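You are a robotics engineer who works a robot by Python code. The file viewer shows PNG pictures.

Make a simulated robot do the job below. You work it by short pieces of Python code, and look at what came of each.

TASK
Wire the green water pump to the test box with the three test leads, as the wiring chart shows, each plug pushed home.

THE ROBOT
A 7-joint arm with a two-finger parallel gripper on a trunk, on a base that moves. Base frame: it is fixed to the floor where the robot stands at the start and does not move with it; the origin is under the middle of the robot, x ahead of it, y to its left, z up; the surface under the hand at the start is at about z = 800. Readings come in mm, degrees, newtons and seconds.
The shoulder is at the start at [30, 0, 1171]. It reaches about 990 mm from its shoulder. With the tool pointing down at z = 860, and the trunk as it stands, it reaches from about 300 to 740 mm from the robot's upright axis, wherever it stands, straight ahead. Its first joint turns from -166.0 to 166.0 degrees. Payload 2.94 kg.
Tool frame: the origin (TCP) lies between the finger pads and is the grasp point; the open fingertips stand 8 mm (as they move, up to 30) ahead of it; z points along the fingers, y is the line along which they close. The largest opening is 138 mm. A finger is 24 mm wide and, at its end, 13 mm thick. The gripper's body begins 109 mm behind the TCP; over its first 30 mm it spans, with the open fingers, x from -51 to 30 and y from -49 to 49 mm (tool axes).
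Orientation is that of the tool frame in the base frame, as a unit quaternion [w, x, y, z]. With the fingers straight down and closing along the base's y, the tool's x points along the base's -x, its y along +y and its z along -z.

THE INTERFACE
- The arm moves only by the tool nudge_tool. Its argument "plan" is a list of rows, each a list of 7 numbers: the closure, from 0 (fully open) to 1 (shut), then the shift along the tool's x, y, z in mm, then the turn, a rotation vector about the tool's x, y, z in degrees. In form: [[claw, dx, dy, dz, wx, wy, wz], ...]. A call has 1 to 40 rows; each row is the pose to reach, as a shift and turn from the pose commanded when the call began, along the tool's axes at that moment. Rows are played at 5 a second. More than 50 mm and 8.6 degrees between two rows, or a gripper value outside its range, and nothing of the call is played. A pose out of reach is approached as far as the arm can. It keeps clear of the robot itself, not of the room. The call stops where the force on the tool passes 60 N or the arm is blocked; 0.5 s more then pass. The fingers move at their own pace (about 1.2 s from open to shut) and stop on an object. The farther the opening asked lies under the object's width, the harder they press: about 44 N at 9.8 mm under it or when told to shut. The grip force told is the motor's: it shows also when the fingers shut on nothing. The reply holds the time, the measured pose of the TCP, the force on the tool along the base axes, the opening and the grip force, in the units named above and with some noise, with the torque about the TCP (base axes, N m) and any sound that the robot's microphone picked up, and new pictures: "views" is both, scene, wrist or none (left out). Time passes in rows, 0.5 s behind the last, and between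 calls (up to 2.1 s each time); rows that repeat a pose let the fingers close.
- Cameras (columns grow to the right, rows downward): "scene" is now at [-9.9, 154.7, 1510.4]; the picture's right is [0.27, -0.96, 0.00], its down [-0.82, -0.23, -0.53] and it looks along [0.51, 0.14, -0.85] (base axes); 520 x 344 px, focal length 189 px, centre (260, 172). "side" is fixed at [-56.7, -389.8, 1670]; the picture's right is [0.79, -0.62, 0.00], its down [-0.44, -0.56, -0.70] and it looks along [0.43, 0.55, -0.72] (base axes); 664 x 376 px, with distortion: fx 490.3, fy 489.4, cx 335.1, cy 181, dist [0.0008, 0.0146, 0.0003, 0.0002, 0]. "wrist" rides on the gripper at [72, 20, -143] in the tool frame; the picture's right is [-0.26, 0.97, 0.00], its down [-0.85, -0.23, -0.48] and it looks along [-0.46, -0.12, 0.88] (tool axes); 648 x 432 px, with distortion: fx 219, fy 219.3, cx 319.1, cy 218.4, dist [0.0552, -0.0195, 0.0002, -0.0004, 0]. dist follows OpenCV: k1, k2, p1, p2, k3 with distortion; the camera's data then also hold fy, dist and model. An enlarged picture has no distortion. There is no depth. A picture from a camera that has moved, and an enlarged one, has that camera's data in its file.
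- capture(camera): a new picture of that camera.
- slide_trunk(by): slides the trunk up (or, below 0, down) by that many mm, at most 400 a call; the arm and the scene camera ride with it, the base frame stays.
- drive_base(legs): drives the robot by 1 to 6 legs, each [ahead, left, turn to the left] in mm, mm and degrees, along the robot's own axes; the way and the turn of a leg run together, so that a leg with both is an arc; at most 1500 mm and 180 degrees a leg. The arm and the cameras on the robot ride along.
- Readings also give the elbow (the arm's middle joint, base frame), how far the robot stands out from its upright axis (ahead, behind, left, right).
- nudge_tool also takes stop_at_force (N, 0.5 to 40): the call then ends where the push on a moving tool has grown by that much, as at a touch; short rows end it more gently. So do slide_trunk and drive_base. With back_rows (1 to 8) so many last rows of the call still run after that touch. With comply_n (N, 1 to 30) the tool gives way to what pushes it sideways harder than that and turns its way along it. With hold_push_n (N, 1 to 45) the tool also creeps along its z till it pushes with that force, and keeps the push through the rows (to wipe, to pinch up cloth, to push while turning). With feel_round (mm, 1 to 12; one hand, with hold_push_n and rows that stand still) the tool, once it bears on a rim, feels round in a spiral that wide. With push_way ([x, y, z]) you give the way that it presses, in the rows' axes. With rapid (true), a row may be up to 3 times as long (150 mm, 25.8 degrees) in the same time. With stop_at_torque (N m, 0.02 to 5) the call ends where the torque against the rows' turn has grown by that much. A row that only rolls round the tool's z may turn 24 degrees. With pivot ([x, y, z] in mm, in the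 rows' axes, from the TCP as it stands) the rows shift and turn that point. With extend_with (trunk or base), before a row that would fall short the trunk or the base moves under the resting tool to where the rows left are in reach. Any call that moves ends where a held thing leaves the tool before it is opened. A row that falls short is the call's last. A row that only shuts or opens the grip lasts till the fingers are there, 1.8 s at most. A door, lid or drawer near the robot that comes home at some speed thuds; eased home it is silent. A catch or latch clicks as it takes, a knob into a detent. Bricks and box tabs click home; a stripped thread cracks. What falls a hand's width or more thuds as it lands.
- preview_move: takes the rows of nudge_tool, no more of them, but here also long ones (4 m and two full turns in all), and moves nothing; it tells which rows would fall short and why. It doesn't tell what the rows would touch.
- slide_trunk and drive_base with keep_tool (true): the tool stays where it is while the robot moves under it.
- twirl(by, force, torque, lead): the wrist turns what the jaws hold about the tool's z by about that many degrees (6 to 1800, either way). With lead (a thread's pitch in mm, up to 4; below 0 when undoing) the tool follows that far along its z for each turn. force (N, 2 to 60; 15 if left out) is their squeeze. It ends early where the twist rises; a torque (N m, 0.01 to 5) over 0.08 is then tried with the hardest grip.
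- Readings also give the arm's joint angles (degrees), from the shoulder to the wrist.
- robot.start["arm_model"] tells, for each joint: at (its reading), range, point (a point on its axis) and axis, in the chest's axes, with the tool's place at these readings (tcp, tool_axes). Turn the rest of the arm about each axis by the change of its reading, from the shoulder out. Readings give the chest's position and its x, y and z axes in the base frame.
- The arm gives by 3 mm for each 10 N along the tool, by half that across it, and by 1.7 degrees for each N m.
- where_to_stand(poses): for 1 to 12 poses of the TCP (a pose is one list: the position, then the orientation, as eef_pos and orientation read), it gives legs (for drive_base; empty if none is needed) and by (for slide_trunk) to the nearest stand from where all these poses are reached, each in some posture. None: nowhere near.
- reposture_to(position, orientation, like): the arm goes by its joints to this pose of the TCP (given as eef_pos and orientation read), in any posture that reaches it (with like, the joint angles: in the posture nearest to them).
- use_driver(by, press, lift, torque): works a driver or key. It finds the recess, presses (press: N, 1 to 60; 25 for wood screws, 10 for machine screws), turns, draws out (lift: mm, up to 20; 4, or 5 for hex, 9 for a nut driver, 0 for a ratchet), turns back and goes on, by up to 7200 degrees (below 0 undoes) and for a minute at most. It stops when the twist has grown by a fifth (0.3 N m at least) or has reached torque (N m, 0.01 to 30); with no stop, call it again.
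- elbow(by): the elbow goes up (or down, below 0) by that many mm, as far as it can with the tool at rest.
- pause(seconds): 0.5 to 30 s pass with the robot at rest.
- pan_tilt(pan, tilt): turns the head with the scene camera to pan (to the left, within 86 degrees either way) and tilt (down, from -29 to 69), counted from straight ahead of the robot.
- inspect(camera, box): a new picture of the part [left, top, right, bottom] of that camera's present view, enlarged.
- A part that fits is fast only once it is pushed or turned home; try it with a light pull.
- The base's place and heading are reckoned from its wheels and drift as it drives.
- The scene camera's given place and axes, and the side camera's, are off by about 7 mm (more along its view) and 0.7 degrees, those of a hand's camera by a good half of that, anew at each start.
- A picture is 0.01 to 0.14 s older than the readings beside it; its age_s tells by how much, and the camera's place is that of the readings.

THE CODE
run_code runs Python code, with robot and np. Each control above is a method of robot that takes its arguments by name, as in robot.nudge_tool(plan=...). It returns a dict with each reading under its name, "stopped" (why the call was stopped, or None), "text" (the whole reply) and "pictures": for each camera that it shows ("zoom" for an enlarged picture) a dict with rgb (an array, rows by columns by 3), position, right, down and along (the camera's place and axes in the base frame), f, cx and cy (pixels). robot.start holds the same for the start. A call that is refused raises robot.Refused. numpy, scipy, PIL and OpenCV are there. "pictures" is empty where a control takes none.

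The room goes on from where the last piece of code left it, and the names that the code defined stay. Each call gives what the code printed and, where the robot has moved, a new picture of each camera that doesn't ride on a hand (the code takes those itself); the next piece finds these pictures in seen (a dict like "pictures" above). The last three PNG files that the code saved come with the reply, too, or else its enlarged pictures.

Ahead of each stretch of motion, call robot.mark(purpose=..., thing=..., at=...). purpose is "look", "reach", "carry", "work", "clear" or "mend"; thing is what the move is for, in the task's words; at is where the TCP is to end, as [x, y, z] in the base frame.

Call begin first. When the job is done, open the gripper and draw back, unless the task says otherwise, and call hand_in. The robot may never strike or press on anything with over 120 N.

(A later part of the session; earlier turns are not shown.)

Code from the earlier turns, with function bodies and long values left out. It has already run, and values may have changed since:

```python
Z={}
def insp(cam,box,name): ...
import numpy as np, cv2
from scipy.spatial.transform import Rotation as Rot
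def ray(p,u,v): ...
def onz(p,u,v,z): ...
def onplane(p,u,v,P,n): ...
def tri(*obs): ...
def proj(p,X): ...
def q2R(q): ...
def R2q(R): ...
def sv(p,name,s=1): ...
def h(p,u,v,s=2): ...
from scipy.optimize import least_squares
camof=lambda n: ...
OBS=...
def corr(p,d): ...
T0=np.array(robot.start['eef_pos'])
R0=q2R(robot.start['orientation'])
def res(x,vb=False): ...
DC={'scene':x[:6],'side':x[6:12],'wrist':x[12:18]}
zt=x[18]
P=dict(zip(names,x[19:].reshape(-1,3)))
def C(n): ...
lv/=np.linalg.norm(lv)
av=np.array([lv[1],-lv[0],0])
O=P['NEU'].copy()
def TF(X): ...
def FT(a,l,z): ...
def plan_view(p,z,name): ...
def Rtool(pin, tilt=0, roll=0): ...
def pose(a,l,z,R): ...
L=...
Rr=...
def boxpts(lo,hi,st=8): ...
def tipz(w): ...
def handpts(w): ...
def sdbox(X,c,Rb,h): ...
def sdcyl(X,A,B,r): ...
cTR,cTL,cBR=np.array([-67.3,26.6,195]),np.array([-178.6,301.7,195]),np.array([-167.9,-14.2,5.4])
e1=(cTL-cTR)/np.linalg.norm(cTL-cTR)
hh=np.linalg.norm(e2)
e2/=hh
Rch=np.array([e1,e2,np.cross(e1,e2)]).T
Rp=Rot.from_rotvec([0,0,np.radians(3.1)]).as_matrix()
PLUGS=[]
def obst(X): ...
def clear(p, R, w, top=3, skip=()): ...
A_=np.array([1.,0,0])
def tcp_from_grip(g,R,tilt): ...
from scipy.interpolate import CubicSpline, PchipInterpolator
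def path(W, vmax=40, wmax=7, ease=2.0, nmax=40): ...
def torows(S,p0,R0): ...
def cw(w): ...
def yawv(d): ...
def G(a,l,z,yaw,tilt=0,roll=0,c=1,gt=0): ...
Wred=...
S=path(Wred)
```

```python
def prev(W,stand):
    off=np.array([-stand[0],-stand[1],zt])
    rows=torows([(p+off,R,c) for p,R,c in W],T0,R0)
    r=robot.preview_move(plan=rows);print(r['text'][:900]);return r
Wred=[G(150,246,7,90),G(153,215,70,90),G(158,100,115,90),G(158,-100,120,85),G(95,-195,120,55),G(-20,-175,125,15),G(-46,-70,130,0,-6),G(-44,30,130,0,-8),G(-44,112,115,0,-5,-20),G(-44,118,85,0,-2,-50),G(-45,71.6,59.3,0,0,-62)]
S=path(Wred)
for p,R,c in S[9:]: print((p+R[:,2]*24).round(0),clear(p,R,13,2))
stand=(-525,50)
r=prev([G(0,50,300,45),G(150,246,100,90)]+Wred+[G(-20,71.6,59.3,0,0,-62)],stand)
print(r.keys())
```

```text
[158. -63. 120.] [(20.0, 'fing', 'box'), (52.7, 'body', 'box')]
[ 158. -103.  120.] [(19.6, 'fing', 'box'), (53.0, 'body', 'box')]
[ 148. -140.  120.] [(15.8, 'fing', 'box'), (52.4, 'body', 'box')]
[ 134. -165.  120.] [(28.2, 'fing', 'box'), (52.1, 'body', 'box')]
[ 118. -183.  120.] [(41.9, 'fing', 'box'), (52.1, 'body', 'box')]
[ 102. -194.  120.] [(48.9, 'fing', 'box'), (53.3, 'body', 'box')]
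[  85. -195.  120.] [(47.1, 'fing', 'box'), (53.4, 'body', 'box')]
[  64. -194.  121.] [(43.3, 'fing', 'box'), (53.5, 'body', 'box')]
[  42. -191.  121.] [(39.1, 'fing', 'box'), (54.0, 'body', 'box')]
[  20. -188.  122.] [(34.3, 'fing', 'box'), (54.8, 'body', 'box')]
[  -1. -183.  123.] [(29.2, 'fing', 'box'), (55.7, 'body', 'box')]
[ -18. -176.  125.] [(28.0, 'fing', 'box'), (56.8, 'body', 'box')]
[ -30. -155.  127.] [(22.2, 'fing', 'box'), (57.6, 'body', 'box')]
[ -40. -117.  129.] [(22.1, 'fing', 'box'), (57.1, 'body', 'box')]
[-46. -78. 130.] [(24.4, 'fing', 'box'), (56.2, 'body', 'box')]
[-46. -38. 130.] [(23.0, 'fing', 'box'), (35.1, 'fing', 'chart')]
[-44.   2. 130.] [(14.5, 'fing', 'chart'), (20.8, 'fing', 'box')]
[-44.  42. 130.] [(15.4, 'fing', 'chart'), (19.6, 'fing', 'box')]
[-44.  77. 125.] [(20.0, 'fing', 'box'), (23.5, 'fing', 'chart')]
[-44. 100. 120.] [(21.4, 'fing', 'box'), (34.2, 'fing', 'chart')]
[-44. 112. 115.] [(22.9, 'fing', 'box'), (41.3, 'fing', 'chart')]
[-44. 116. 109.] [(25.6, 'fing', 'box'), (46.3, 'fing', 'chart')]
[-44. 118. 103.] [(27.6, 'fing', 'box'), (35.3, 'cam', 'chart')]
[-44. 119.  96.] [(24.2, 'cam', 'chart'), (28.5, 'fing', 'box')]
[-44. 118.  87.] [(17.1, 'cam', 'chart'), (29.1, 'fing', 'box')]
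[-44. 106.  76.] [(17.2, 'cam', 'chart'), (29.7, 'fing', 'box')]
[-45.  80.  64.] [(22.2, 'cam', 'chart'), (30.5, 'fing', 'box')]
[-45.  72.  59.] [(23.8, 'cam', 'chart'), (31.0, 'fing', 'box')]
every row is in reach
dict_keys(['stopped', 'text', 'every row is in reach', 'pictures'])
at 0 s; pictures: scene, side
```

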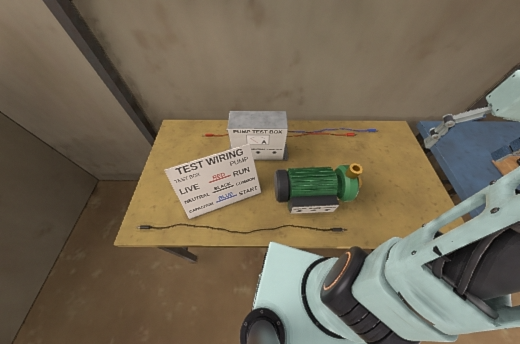

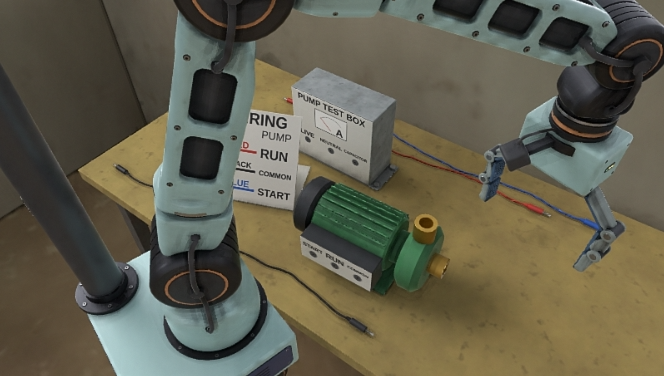

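```python
t=17
Wblue=[G(190,127,7,90,t,gt=t),G(188,100,70,90,t-3,gt=t),G(178,10,115,88,6,gt=t),G(165,-110,125,75,4,gt=t),G(90,-195,125,45,8,gt=t),G(-20,-175,115,12,13,gt=t),G(-50,-110,80,0,t,gt=t),G(-47,-71.5,59.3,0,t,gt=t)]
Wblk=[G(-313,416,7,90,t,gt=t),G(-315,370,90,85,t,gt=t),G(-310,150,190,55,t,gt=t),G(-230,-50,210,20,t,10,gt=t),G(-110,-55,160,0,t,22,gt=t),G(-47,0,59.3,0,t,27,gt=t)]
WblkR=[G(-150,-150,250,-30),G(-318,-296,100,-90),G(-318,-296,7,-90),G(-320,-290,50,-45),G(-310,-255,59,3),G(-282,-255,59,3)]
for W in(Wblue,Wblk): print(min(clear(p,R,13,1,skip=('table',))[0] for p,R,c in path(W)))
for stand in((-525,50),(-535,50)):
    prev([G(0,50,300,45),G(190,127,120,90,t,gt=t)]+Wblue+[G(-100,100,300,45),G(-313,416,150,90,t)]+Wblk+WblkR,stand)
WR=[G(0,-500,250,-45),G(188,-582,100,-90),G(188,-582,7,-90),G(150,-500,150,-80),G(-150,-220,220,-30),G(-320,-152,130,3),G(-315,-152,59,3),G(-287,-152,59,3),G(-287,-152,220,3),G(160,-465,150,-90),G(160,-465,7,-90),G(-150,-240,220,-30),G(-312,-203,59,3),G(-284,-203,59,3)]
for stand in((-525,-460),(-525,-420),(-535,-460)): prev(WR,stand)
```

```text
(24.8, 'fing', 'box')
(17.5, 'fing', 'chart')
would fall short: row 15, 16, 17, 18, 19, 20, 21, 22, 23 (row 15: joint 4 at its end (1 is at the shoulder); short by 213.0 mm and 26.0 degrees; another posture of the arm reaches the last pose; with extend_with the robot looks for a place from which the rows are in reach)
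would fall short: row 15, 16, 17, 18 (row 15: joint 4 at its end (1 is at the shoulder); short by 204.0 mm and 25.0 degrees; another posture of the arm reaches the last pose; with extend_with the robot looks for a place from which the rows are in reach)
every row is in reach
every row is in reach
every row is in reach
at 0 s; pictures: scene, side
```

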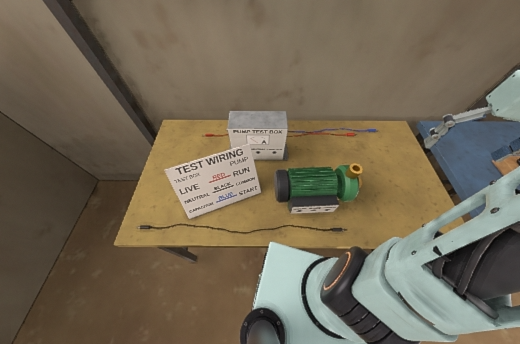

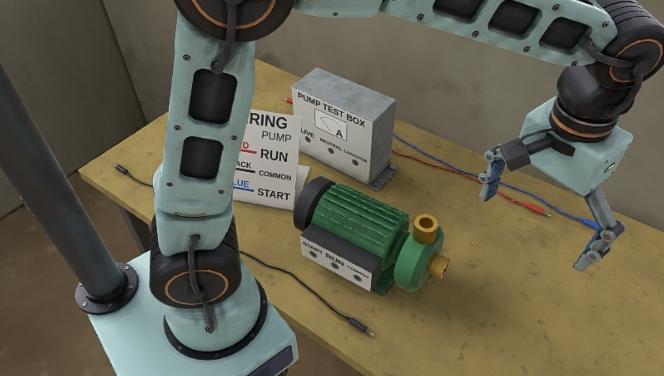

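```python
Wblk=[G(-313,416,7,90,t,gt=t),G(-300,385,100,85,12,gt=t),G(-225,220,185,65,3,gt=t),G(-180,30,190,35,4,5,gt=t),G(-110,-55,160,5,12,20,gt=t),G(-47,0,59.3,0,t,27,gt=t)]
print(min(clear(p,R,13,1,skip=('table',))[0] for p,R,c in path(Wblk)))
for stand in((-530,50),):
    prev([G(0,50,300,45),G(190,127,120,90,t,gt=t)]+Wblue+[G(-100,100,300,45),G(-313,416,150,90,t)]+Wblk+WblkR,stand)
tgt=FT(-530,50,0)[:2];th=15.6
leg=Rot.from_rotvec([0,0,-np.radians(th/2)]).as_matrix()[:2,:2]@tgt/np.sinc(np.radians(th/2)/np.pi)
print(tgt,leg)
```

```text
(17.5, 'fing', 'chart')
every row is in reach
[-40.8  210.91] [-11.84 215.16]
at 0 s; pictures: scene, side
```

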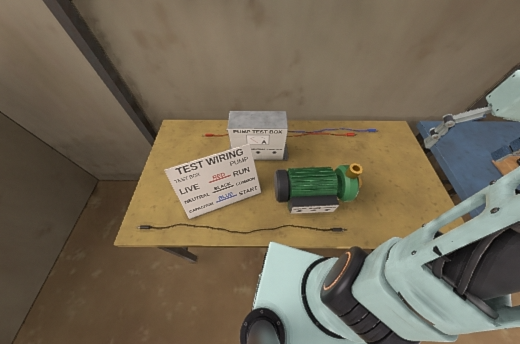

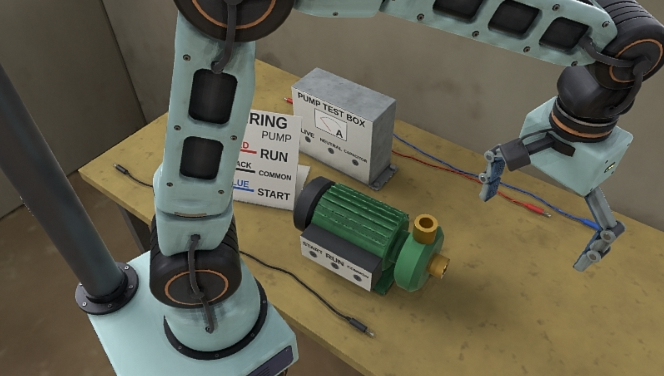

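```python
robot.mark(purpose='reach',thing='red test lead',at=[float(v) for v in FT(150,246,30)])
r=robot.drive_base(legs=[[-11.8,215.2,15.6]]);print(r['text']);LAST=r
```

```text
t: 2.5
eef_pos: [415.4, 93.4, 1160.5]
orientation: [-0.001, -0.138, 0.99, 0.0]
wrist_force: [0.2, -0.7, 0.3]
ft_torque: [0.0, 0.03, -0.04]
gripper_width: 138.0
gripper_force: 0.1
joint angles: [25.0, 10.9, -7.7, 99.0, 1.5, 70.2, -33.1]
elbow: [90.7, 193.7, 1517.9]
trunk travel left (down, up): [-391.0, 63.0]
robot x, y, heading: [-38.9, 203.1, 15.7]
stands out: [457.0, 283.0, 283.0, 326.0]
chest position: [-38.3, 206.9, 1170.1]
chest axes: [[0.9617, 0.274, 0.0001], [-0.274, 0.9617, 0.0002], [0.0, -0.0002, 1.0]]
head pan, tilt: [15.6, 58.3]
at 3 s; pictures: scene, side
```

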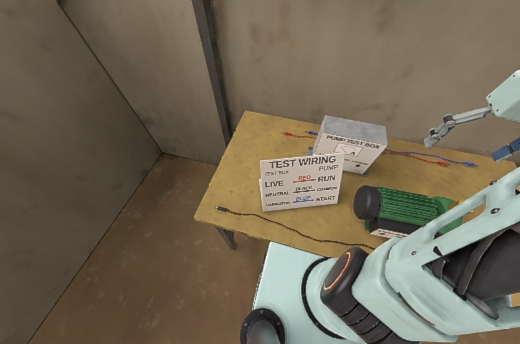

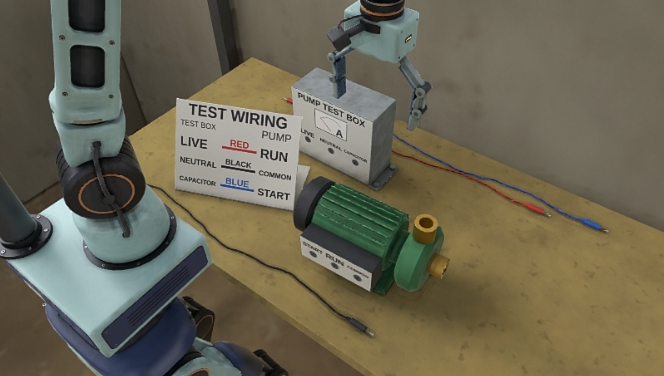

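```python
POSE={}
def rp(r): return np.array(r['eef_pos'],float),q2R(r['orientation'])
r=robot.capture(camera='wrist');Z['W1']=r['pictures']['wrist'];sv(Z['W1'],'a.png',2)
sv(insp('scene',[275,105,395,185],'c1_box'),'b.png',2)
sv(insp('side',[310,20,450,135],'s1_hand'),'c.png',2)
POSE['1']=rp(LAST)
```

```text
at 3 s; pictures: a.png, b.png, c.png
```

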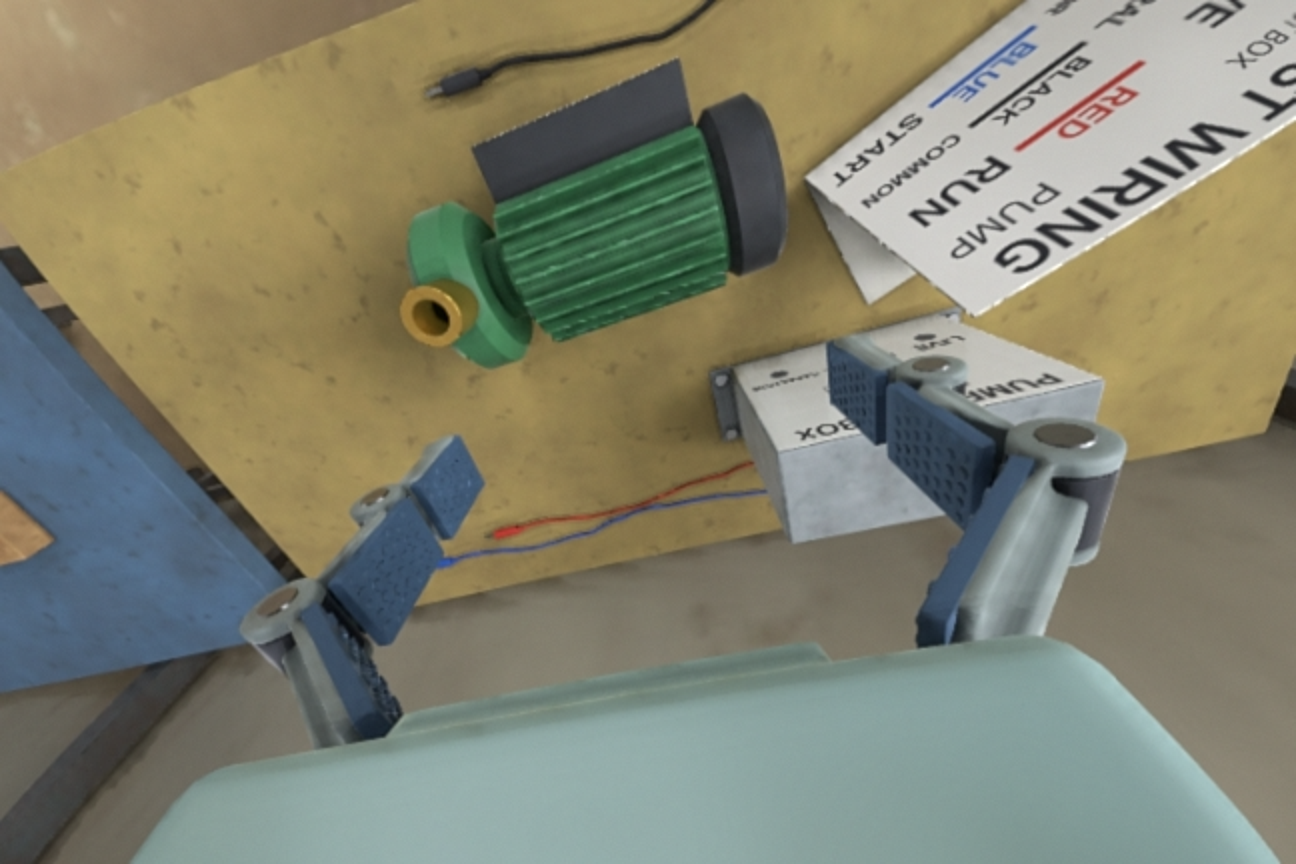

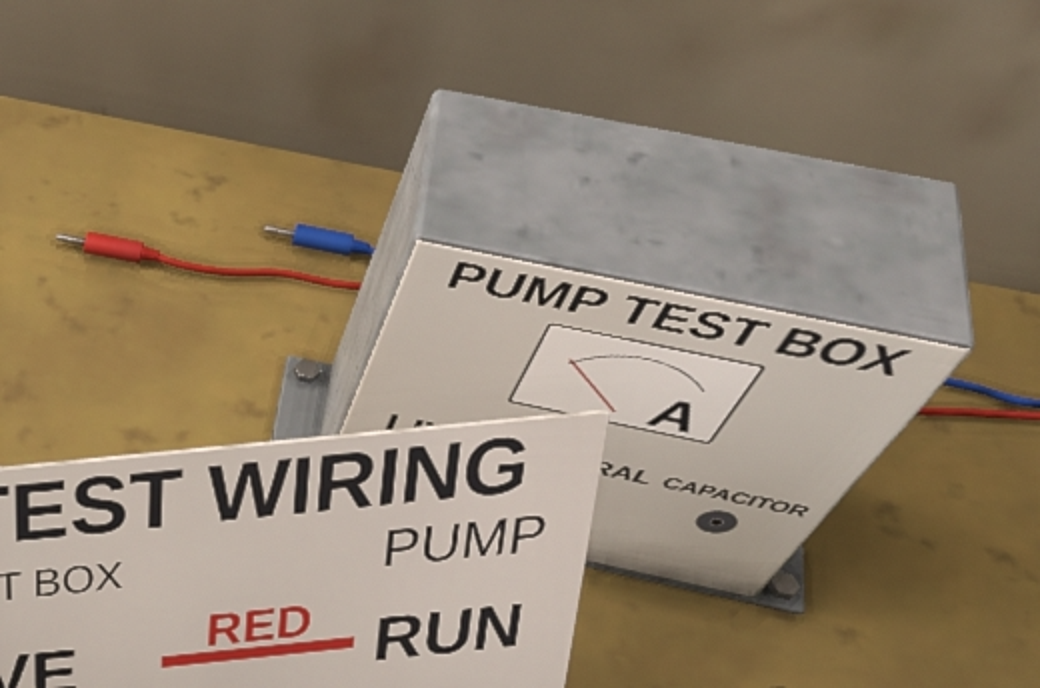

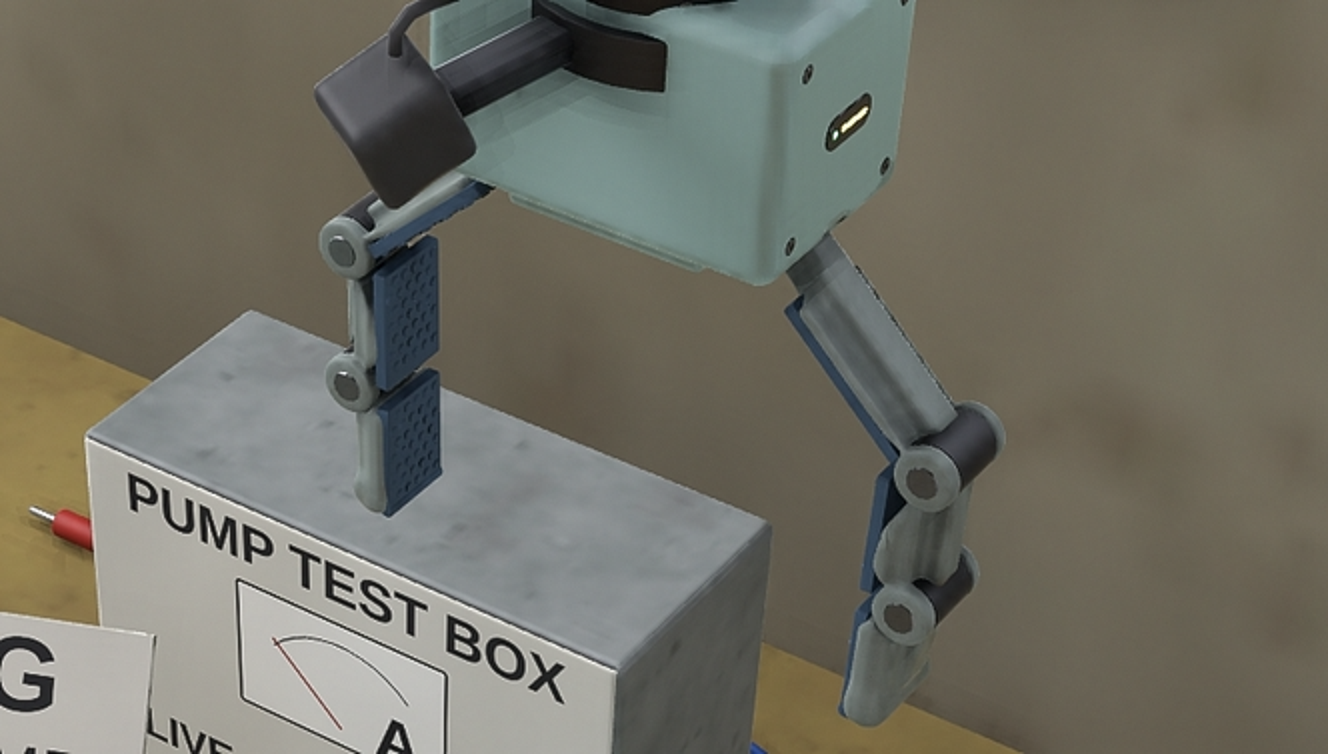

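```python
sv(insp('wrist',[345,130,565,276],'w1_a'),'a.png',2)
sv(insp('wrist',[190,15,430,175],'w1_b'),'b.png',2)
sv(insp('scene',[275,118,325,151],'c1_pl'),'c.png',2)
```

```text
at 3 s; pictures: a.png, b.png, c.png
```

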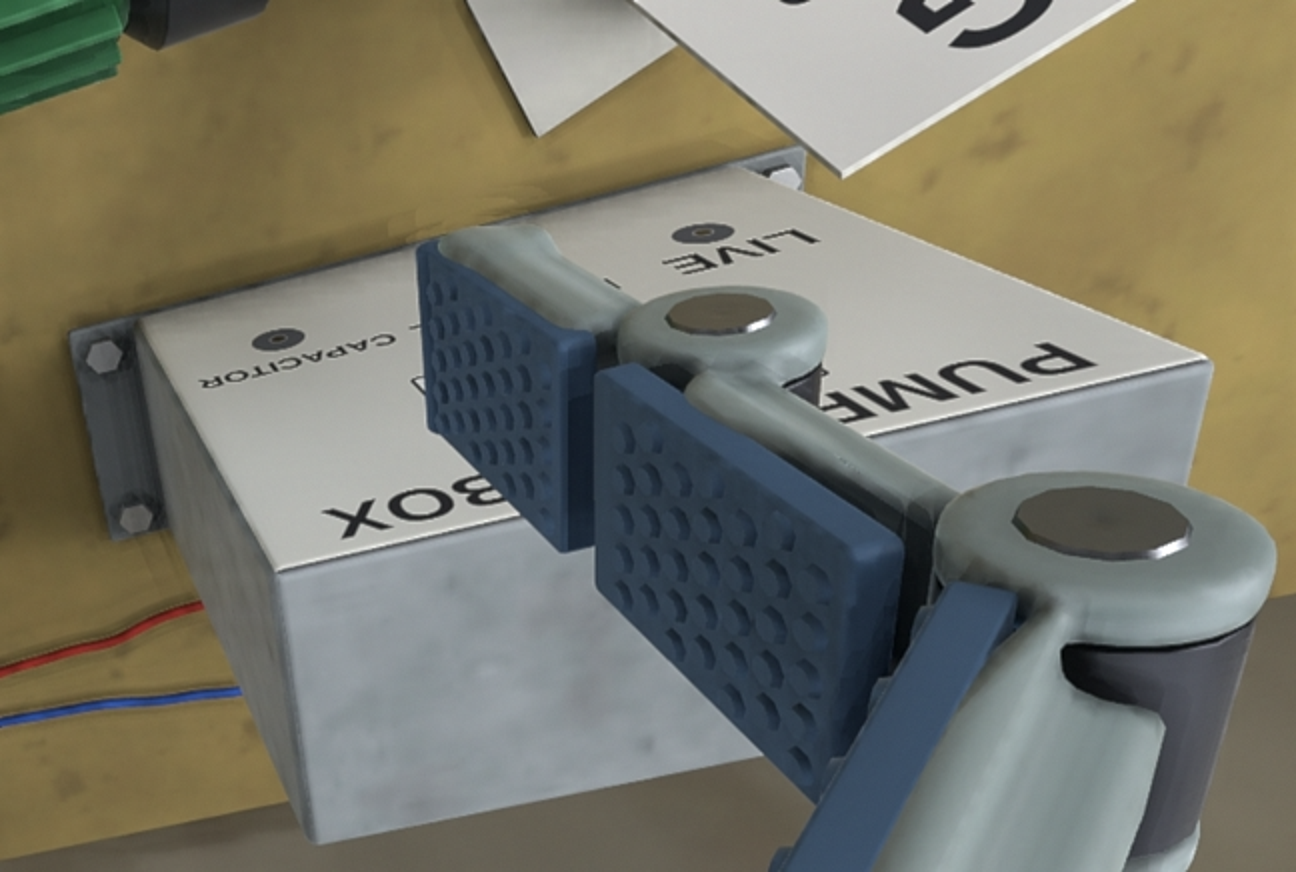

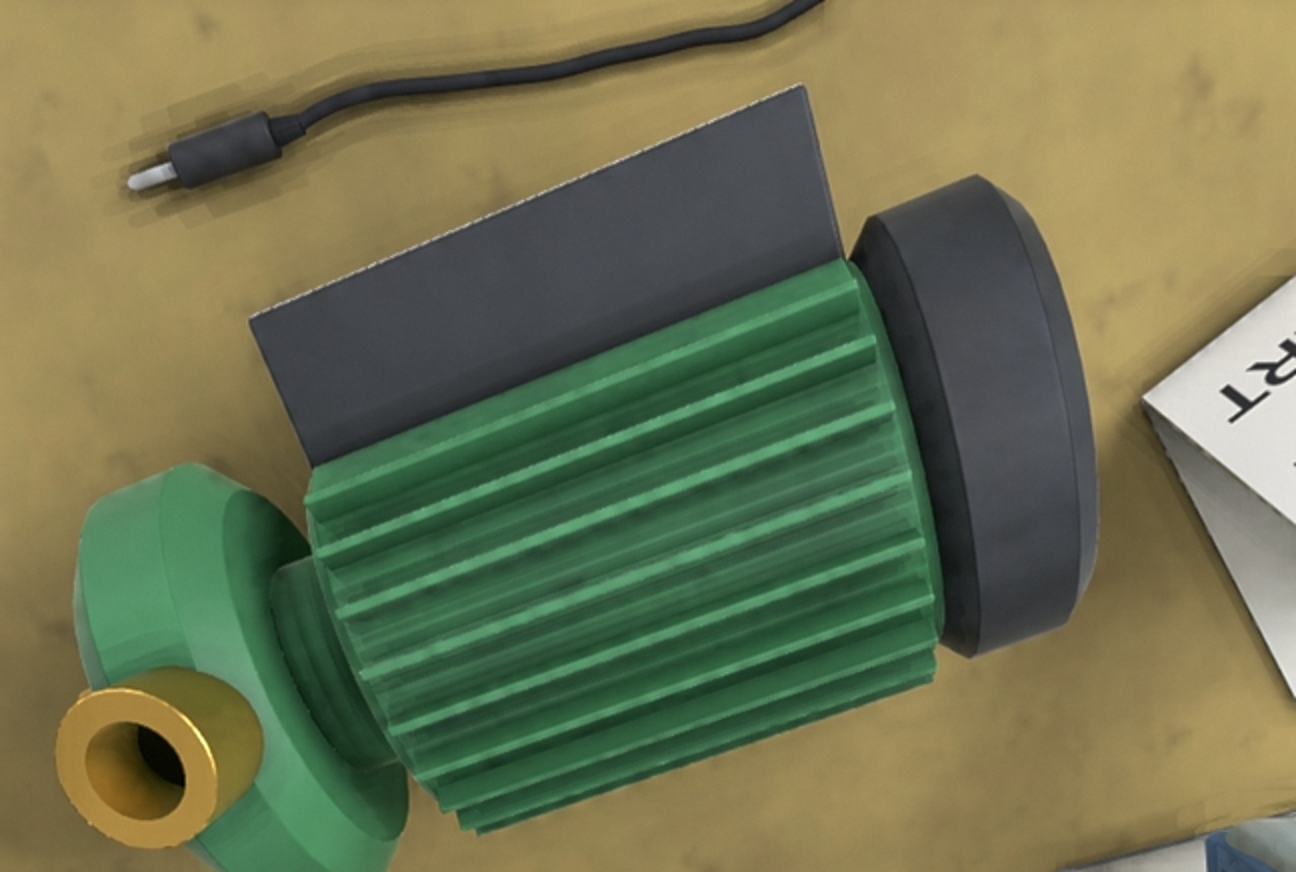

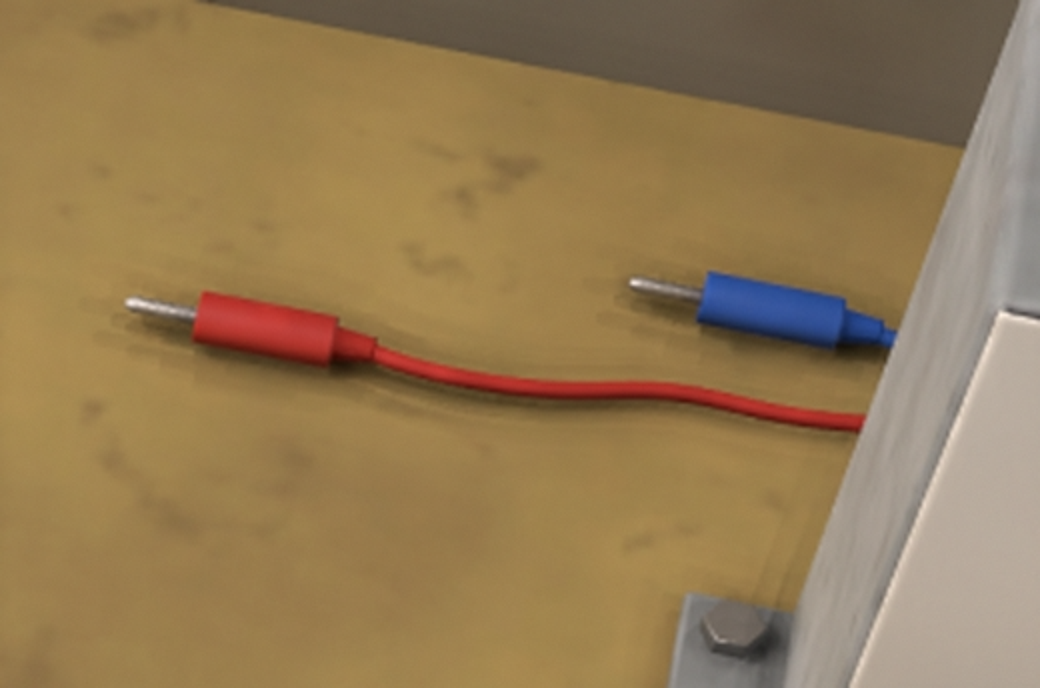

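```python
import re
POSE['0']=(T0,R0);STAND={'0':0,'1':1};SPOS={0:np.zeros(3),1:np.array([-38.5,206,0])}
def grp(n):
    m=re.match(r'[A-Za-z](\d+)',n); return m.group(1) if m else '0'
def add(k,*o): OBS.setdefault(k,[]).extend(o)
add('LIVE',('s_box2',405,330,2),('w1_a',702.5,233,2))
add('CAP',('w1_a',278.5,339.5,2),('c1_box',716.5,521.5,2))
add('boxTR',('w1_a',276,571,2),('c1_box',971,348,2));add('boxTL',('w1_a',1209,359,2),('c1_box',418,239,2))
add('boxTRb',('w1_a',315,843,2),('c1_box',956,184,2));add('boxTLb',('c1_box',436,90,2))
add('bolt',('w1_a',104,356,2),('c1_box',786,585,2));add('boxBR',('w1_a',140,319,2))
add('metBR',('c1_box',711,443,2));add('metTL',('c1_box',550,324,2))
add('chTR',('w1_a',843,175,2),('c1_box',607,410,2));add('chBase',('w1_a',540,135,2));add('chBR',('w1_b',1143,399,2))
add('kR',('w1_b',128,184,2));add('pTR',('w1_b',249,319,2));add('pTL',('w1_b',804,84,2));add('port',('w1_b',136,768,2))
add('rL',('c1_pl',125,303,2));add('bL',('c1_pl',629,284,2),('c_box',134,315,2))
add('pin1',('s1_hand',345,385,2));add('pin2',('s1_hand',898,617,2));add('pin1b',('s1_hand',341,250,2));add('pin2b',('s1_hand',921,483,2));add('tip1',('s1_hand',387,516,2))
TOOLPTS={'pin1','pin2','pin1b','pin2b','tip1'}
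ONTABLE={'kR','rR','bR','rL','bL'}
SOCK={'LIVE','NEU','CAP','START','RUN','COM'}
for k in TOOLPTS: P[k]=R0.T@(P[k]-T0)
def xf(d,c):
    Rr=Rot.from_rotvec(np.radians(d[3:])).as_matrix(); return Rr,c+d[:3]-Rr@c
def xcam(p,Rr,t):
    q=dict(p);q['position']=Rr@p['position']+t
    for k in('right','down','along'): q[k]=Rr@p[k]
    return q
DS={};DG={}
def Tg(g,DS_,DG_,arm=True):
    Rr,t=np.eye(3),np.zeros(3)
    if arm and g in DG_: Rr,t=xf(DG_[g],POSE[g][0])
    s=STAND[g]
    if s in DS_:
        R2,t2=xf(DS_[s],SPOS[s]+[0,0,800]);Rr,t=R2@Rr,R2@t+t2
    return Rr,t
def camw(n,DC_,DS_,DG_):
    c=camof(n);p=corr(Z[n],DC_[c])
    if c=='side': return p
    return xcam(p,*Tg(grp(n),DS_,DG_,c=='wrist'))
EXTRA=[]
def BA(vb=True):
    global DC,DS,DG,zt
    names=list(OBS);gs=sorted({grp(o[0]) for k in names for o in OBS[k]},key=int);ss=sorted({STAND[g] for g in gs}-{0})
    pics=sorted({o[0] for k in names for o in OBS[k]})
    def un(x):
        D={'scene':x[:6],'side':x[6:12],'wrist':x[12:18]};i=19
        S_={s:x[i+6*j:i+6*j+6] for j,s in enumerate(ss)};i+=6*len(ss)
        G_={g:x[i+6*j:i+6*j+6] for j,g in enumerate(gs)};i+=6*len(gs)
        return D,x[18],S_,G_,dict(zip(names,x[i:].reshape(-1,3)))
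    def res(x,vb=False):
        D,z_,S_,G_,Q=un(x);r=[];cams={n:camw(n,D,S_,G_) for n in pics};TG={g:Tg(g,S_,G_) for g in gs}
        for k in names:
            for n,u,v,s in OBS[k]:
                X=Q[k];p=cams[n]
                if k in TOOLPTS:
                    g=grp(n);X=TG[g][0]@(POSE[g][0]+POSE[g][1]@X)+TG[g][1]
                dist=np.linalg.norm(X-p['position']);e=(proj(p,X)-[u/s-.25,v/s-.25])/p['f']*dist
                r+=list(e/((0.15+dist/2500)*(1 if k in SOCK else 1.8)))
                if vb and np.linalg.norm(e)>1.2: print(k,n,e)
        for c,sp_,sr in (('scene',5,.5),('side',5,.5),('wrist',3,.3)):
            r+=list(D[c][:3]/[sp_,sp_,sp_*1.5])+list(D[c][3:]/sr)
        for s in ss: r+=list(S_[s]/[15,15,.5,.05,.05,1.5])
        for g in gs: r+=list(G_[g]/[.8,.8,.8,.15,.15,.15])
        r.append((z_-800)/5)
        for k in ONTABLE: r.append((Q[k][2]-z_-6.5)/.6)
        r.append((Q['tabBR'][2]-z_)/1)
        for a,b in(('NEU','CAP'),('LIVE','NEU'),('START','COM'),('RUN','COM')): r.append((Q[a][2]-Q[b][2])/.15)
        r+=list((Q['LIVE']+Q['CAP']-2*Q['NEU'])[:2]/.2)+list((Q['START']+Q['COM']-2*Q['RUN'])[:2]/.2)
        for a,b in(('boxTR','boxTL'),('boxTRb','boxTR'),('boxTLb','boxTL'),('pTR','pTL')): r.append((Q[a][2]-Q[b][2])/.7)
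        r+=list((Q['boxTR']-Q['boxBR'])[:2]/1)
        for a,b in(('pin1','pin2'),('pin1b','pin2b')): r+=[(Q[a][0]-Q[b][0])/.3,(Q[a][1]+Q[b][1])/.5,(Q[a][2]-Q[b][2])/.4]
        r+=list((Q['tip1']-[11.5,69,8])/1.)
        for f in EXTRA: r+=list(f(Q,z_,TG))
        return np.array(r)
    x0=np.r_[DC['scene'],DC['side'],DC['wrist'],zt,np.ravel([DS.get(s,np.zeros(6)) for s in ss]),np.ravel([DG.get(g,np.zeros(6)) for g in gs]),np.ravel([P[k] for k in names])]
    s=least_squares(res,x0,loss='soft_l1',max_nfev=25);res(s.x,vb)
    DC,zt,DS,DG,Q=un(s.x);P.update(Q)
    global O,av,lv
    lv=(P['LIVE']-P['CAP'])+(P['boxTL']-P['boxTR']);lv[2]=0;lv/=np.linalg.norm(lv);av=np.array([lv[1],-lv[0],0]);O=P['NEU'].copy();O[2]=zt
    if vb: print('cost',s.cost,'zt',zt,DC,DS,DG,'yaw',np.degrees(np.arctan2(av[1],av[0])))
def C(n): return camw(n,DC,DS,DG)
BA()
for k in OBS: print(k,P[k].round(1),TF(P[k]).round(1) if k not in TOOLPTS else '')
for k,(u,v) in {'rLf':(199,317),'rLr':(335,342),'bLf':(703,297),'bLr':(841,323)}.items():
    P[k]=onz(C('c1_pl'),u/2,v/2,zt+6.5);print(k,TF(P[k]))
```

```text
boxBR w1_a [-1.63  0.31]
pTR s_pump [-0.92 -1.06]
tabBR c_hand [0.94 2.05]
tabBR W0 [1.14 0.5 ]
cost 21.280712800443723 zt 802.9813015699655 {'scene': array([-1.47, -4.41, -0.99,  0.55, -0.11, -0.3 ]), 'side': array([ 3.67,  0.92,  0.31, -0.2 ,  0.03,  0.38]), 'wrist': array([-3.73,  1.44, -0.03, -0.22,  0.1 , -0.11])} {1: array([-1.37,  0.84, -0.07,  0.03, -0.  , -0.62])} {'0': array([ 0.02,  0.04,  0.12, -0.08, -0.02,  0.02]), '1': array([-0.12, -0.06, -0.23,  0.08, -0.  , -0.02])} yaw 15.593567883367914
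NEU [482.9 305.3 862. ] [ 0.   0.  59.1]
CAP [502.1 236.6 862. ] [  0.  -71.3  59.1]
boxTR [ 513.6  197.7 1003.3] [   0.6 -111.9  200.3]
boxTRb [ 606.8  223.4 1003.6] [  97.3 -112.2  200.6]
boxBR [514.1 197.5 809.2] [   1.1 -112.2    6.2]
boxTL [ 453.5  413.  1003.3] [  0.7 111.6 200.3]
boxTLb [ 546.6  440.1 1003.4] [ 97.6 112.8 200.4]
bolt [528.6 186.1 810.3] [  12.  -127.1    7.3]
metBR [494.7 261.3 916.9] [ -0.5 -45.6 114. ]
metTL [470.8 348.6 970.3] [  0.   45.  167.3]
START [266.3  87.1 861.9] [-267.2 -151.9   58.9]
RUN [283.1  38.3 861.9] [-264.2 -203.4   58.9]
COM [299.8 -10.5 861.9] [-261.3 -254.9   58.9]
pTR [309.8 -38.  900.7] [-259.  -284.1   97.7]
pTL [257.6 115.2 900.7] [-268.1 -122.5   97.7]
pBR [309.6 -38.3 839.3] [-259.3 -284.4   36.3]
pBL [256.4 114.5 840.7] [-269.4 -122.9   37.7]
port [414.1 -58.  986.4] [-163.9 -331.4  183.4]
chTR [411.6 314.  996.3] [-66.3  27.5 193.4]
chBR [325.8 246.8 806.9] [-167.1  -14.1    3.9]
chBase [444.  340.2 804.3] [-28.   44.    1.3]
kR [265.8 -99.6 809.5] [-318.  -331.6    6.5]
rR [ 771.8 -132.9  809.5] [ 160.5 -499.7    6.5]
bR [ 831.8 -238.5  809.5] [ 189.9 -617.6    6.6]
rL [550.4 618.7 809.5] [149.2 283.7   6.5]
pin1 [ 14.   82.6 -29.2] 
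pin2 [ 14.  -82.5 -29.2] 
pin1b [ 14.3  83.3 -68.9] 
pin2b [ 14.3 -83.4 -69. ] 
tip1 [11.7 69.5  8.2] 
tabBR [ 949.7 -386.6  802.7] [ 263.7 -791.9   -0.3]
LIVE [463.7 374.  862. ] [-0.  71.3 59.1]
bL [620.2 515.7 809.5] [188.9 165.8   6.5]
rLf [149.11 264.89   6.5 ]
rLr [149.93 231.42   6.5 ]
bLf [188.97 147.42   6.5 ]
bLr [189.41 113.86   6.5 ]
at 3 s; pictures: none, as the robot has not moved
```

```python
CUR_S=1
def Tst():
    return xf(DS[CUR_S],SPOS[CUR_S]+[0,0,800])
def t2r(p,R):
    Rr,t=Tst();B=np.array([av,lv,[0,0,1]]).T
    return Rr.T@(O+B@p-t),Rr.T@B@R
def r2t(p,R):
    Rr,t=Tst();B=np.array([av,lv,[0,0,1]]).T
    return B.T@(Rr@p+t-O),B.T@Rr@R
def now(): return r2t(*rp(LAST))
CL=0.0;CMD=rp(LAST)
def show(r):
    print({k:r[k] for k in('t','stopped','eef_pos','wrist_force','ft_torque','gripper_width','gripper_force','joint angles','trunk travel left (down, up)')})
    ex=[l for l in r['text'].split('\n') if l.split(':')[0] not in('t','eef_pos','orientation','wrist_force','ft_torque','gripper_width','gripper_force','joint angles','elbow','trunk travel left (down, up)','robot x, y, heading','stands out','chest position','chest axes','head pan, tilt')]
    print(ex)
def run(S,**kw):
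    # S: sampled table-frame poses
    global LAST,CMD,CL
    Sr=[t2r(p,R)+(c,) for p,R,c in S]
    r=robot.nudge_tool(plan=torows(Sr,*CMD),**kw);LAST=r;CL=S[-1][2]
    m=rp(r)
    print('err',m[0]-Sr[-1][0],np.degrees(Rot.from_matrix(m[1]@Sr[-1][1].T).as_rotvec()))
    CMD=Sr[-1][:2] if not r['stopped'] else m
    show(r);return r
def here(): return r2t(*CMD)+(CL,)
def mark(purpose,thing,p): robot.mark(purpose=purpose,thing=thing,at=[float(v) for v in t2r(p,np.eye(3))[0]])
def chk(S,w=13,skip=()):
    c=[(clear(p,R,w if w else 138*(1-cc),1,skip)[0],i) for i,(p,R,cc) in enumerate(S)];print(len(S),'rows; least clearance',sorted(c)[:3])
def pv(S):
    print(robot.preview_move(plan=torows([t2r(p,R)+(c,) for p,R,c in S],*CMD))['text'][:400])
gid=1
def newg():
    global gid
    gid+=1;g=str(gid);POSE[g]=rp(LAST);STAND[g]=CUR_S;return g
c0=cw(36)
W=[here(),G(20,70,290,45,c=.45),G(140,230,190,85,c=c0),G(149.5,244,60,91,c=c0)]
S=path(W);chk(S,0);pv(S)
mark('reach','red test lead',S[-1][0]);r=run(S)
g=newg();Z['W'+g]=robot.capture(camera='wrist')['pictures']['wrist'];sv(Z['W'+g],'a.png',2)
```

```text
19 rows; least clearance [((50.1, 'cam', 'box'), 18), ((54.7, 'cam', 'box'), 17), ((58.4, 'fing', 'box'), 11)]
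every row is in reach
err [-1.29  1.31 -1.51] [-0.26 -0.21 -0.13]
{'t': 6.9, 'stopped': None, 'eef_pos': [557.3, 587.5, 885.3], 'wrist_force': [0.2, -0.6, 0.8], 'ft_torque': [-0.03, -0.01, -0.02], 'gripper_width': 36.2, 'gripper_force': 0.1, 'joint angles': [-11.2, 68.6, 16.0, 47.5, -16.8, 65.5, -66.9], 'trunk travel left (down, up)': [-391.0, 63.0]}
["joints allow a turn about the tool's z of: [260.0, -110.0]"]
at 7 s; pictures: scene, side, a.png
```

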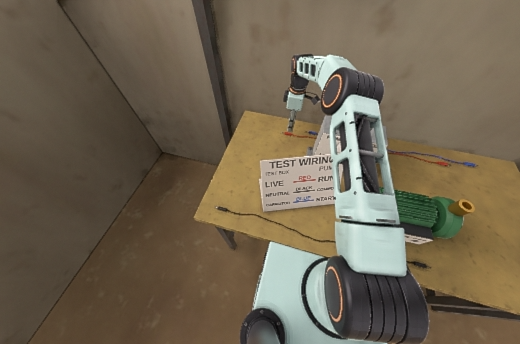

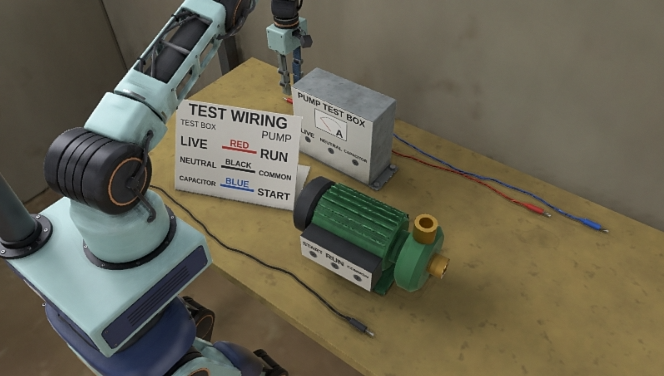

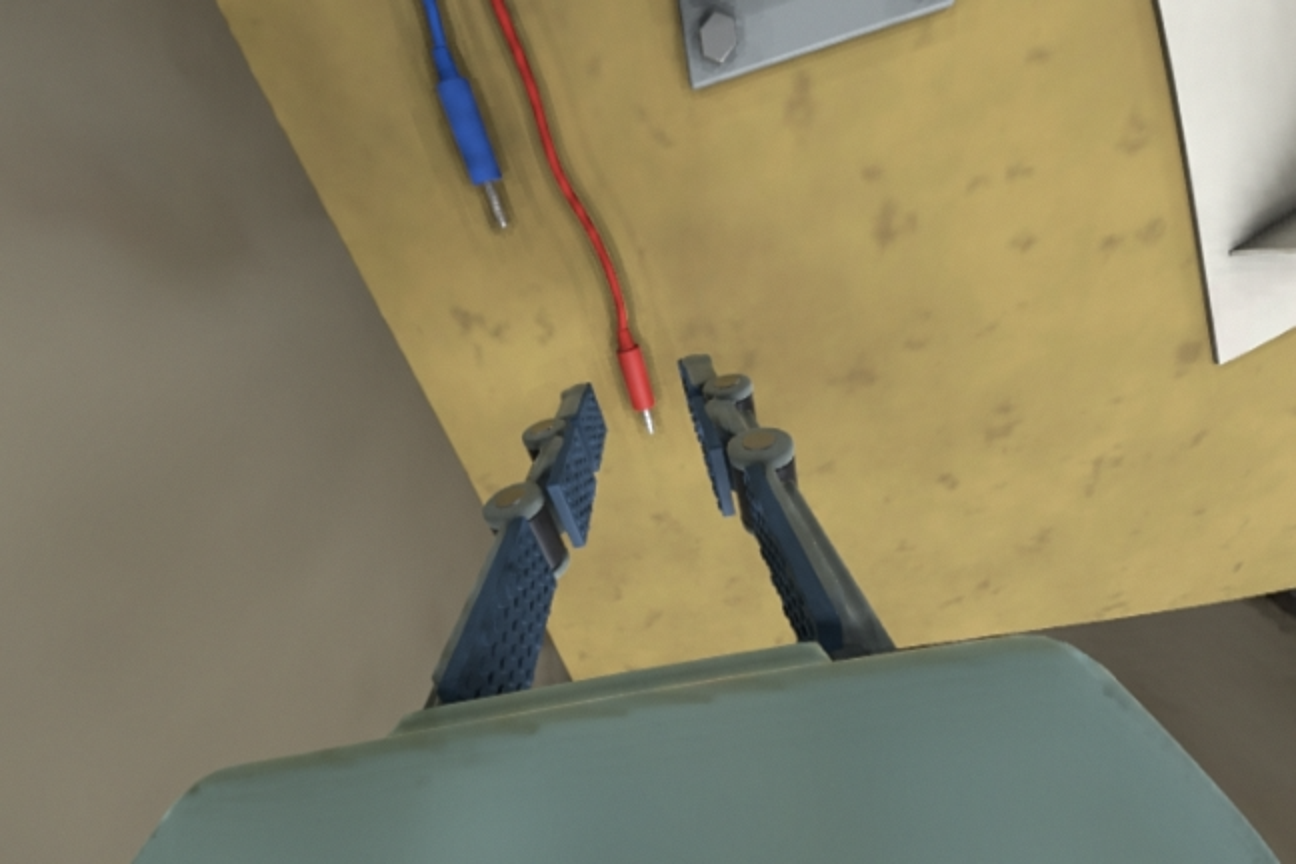

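```python
sv(insp('wrist',[262,155,382,235],'w2_a'),'a.png',2)
sv(insp('wrist',[190,0,400,140],'w2_b'),'b.png',2)
sv(insp('scene',[265,108,325,148],'c2_a'),'c.png',2)
print('brace',TF(onz(C('W2'),616,126,zt+2)),'corner',TF(onz(C('W2'),609,182,zt+2)))
for k in('rL','rLf','rLr'): print(k,proj(C('w2_a'),P[k])*2)
for k in('bL','bLf','bLr'): print(k,proj(C('w2_b'),P[k])*2)
```

```text
brace [-123.33  263.38    2.  ] corner [-134.68  321.56    2.  ]
rL [738.84 618.34]
rLf [698.63 454.29]
rLr [608.17 133.1 ]
bL [409.99 640.22]
bLf [359.01 493.63]
bLr [251.17 189.09]
at 7 s; pictures: a.png, b.png, c.png
```

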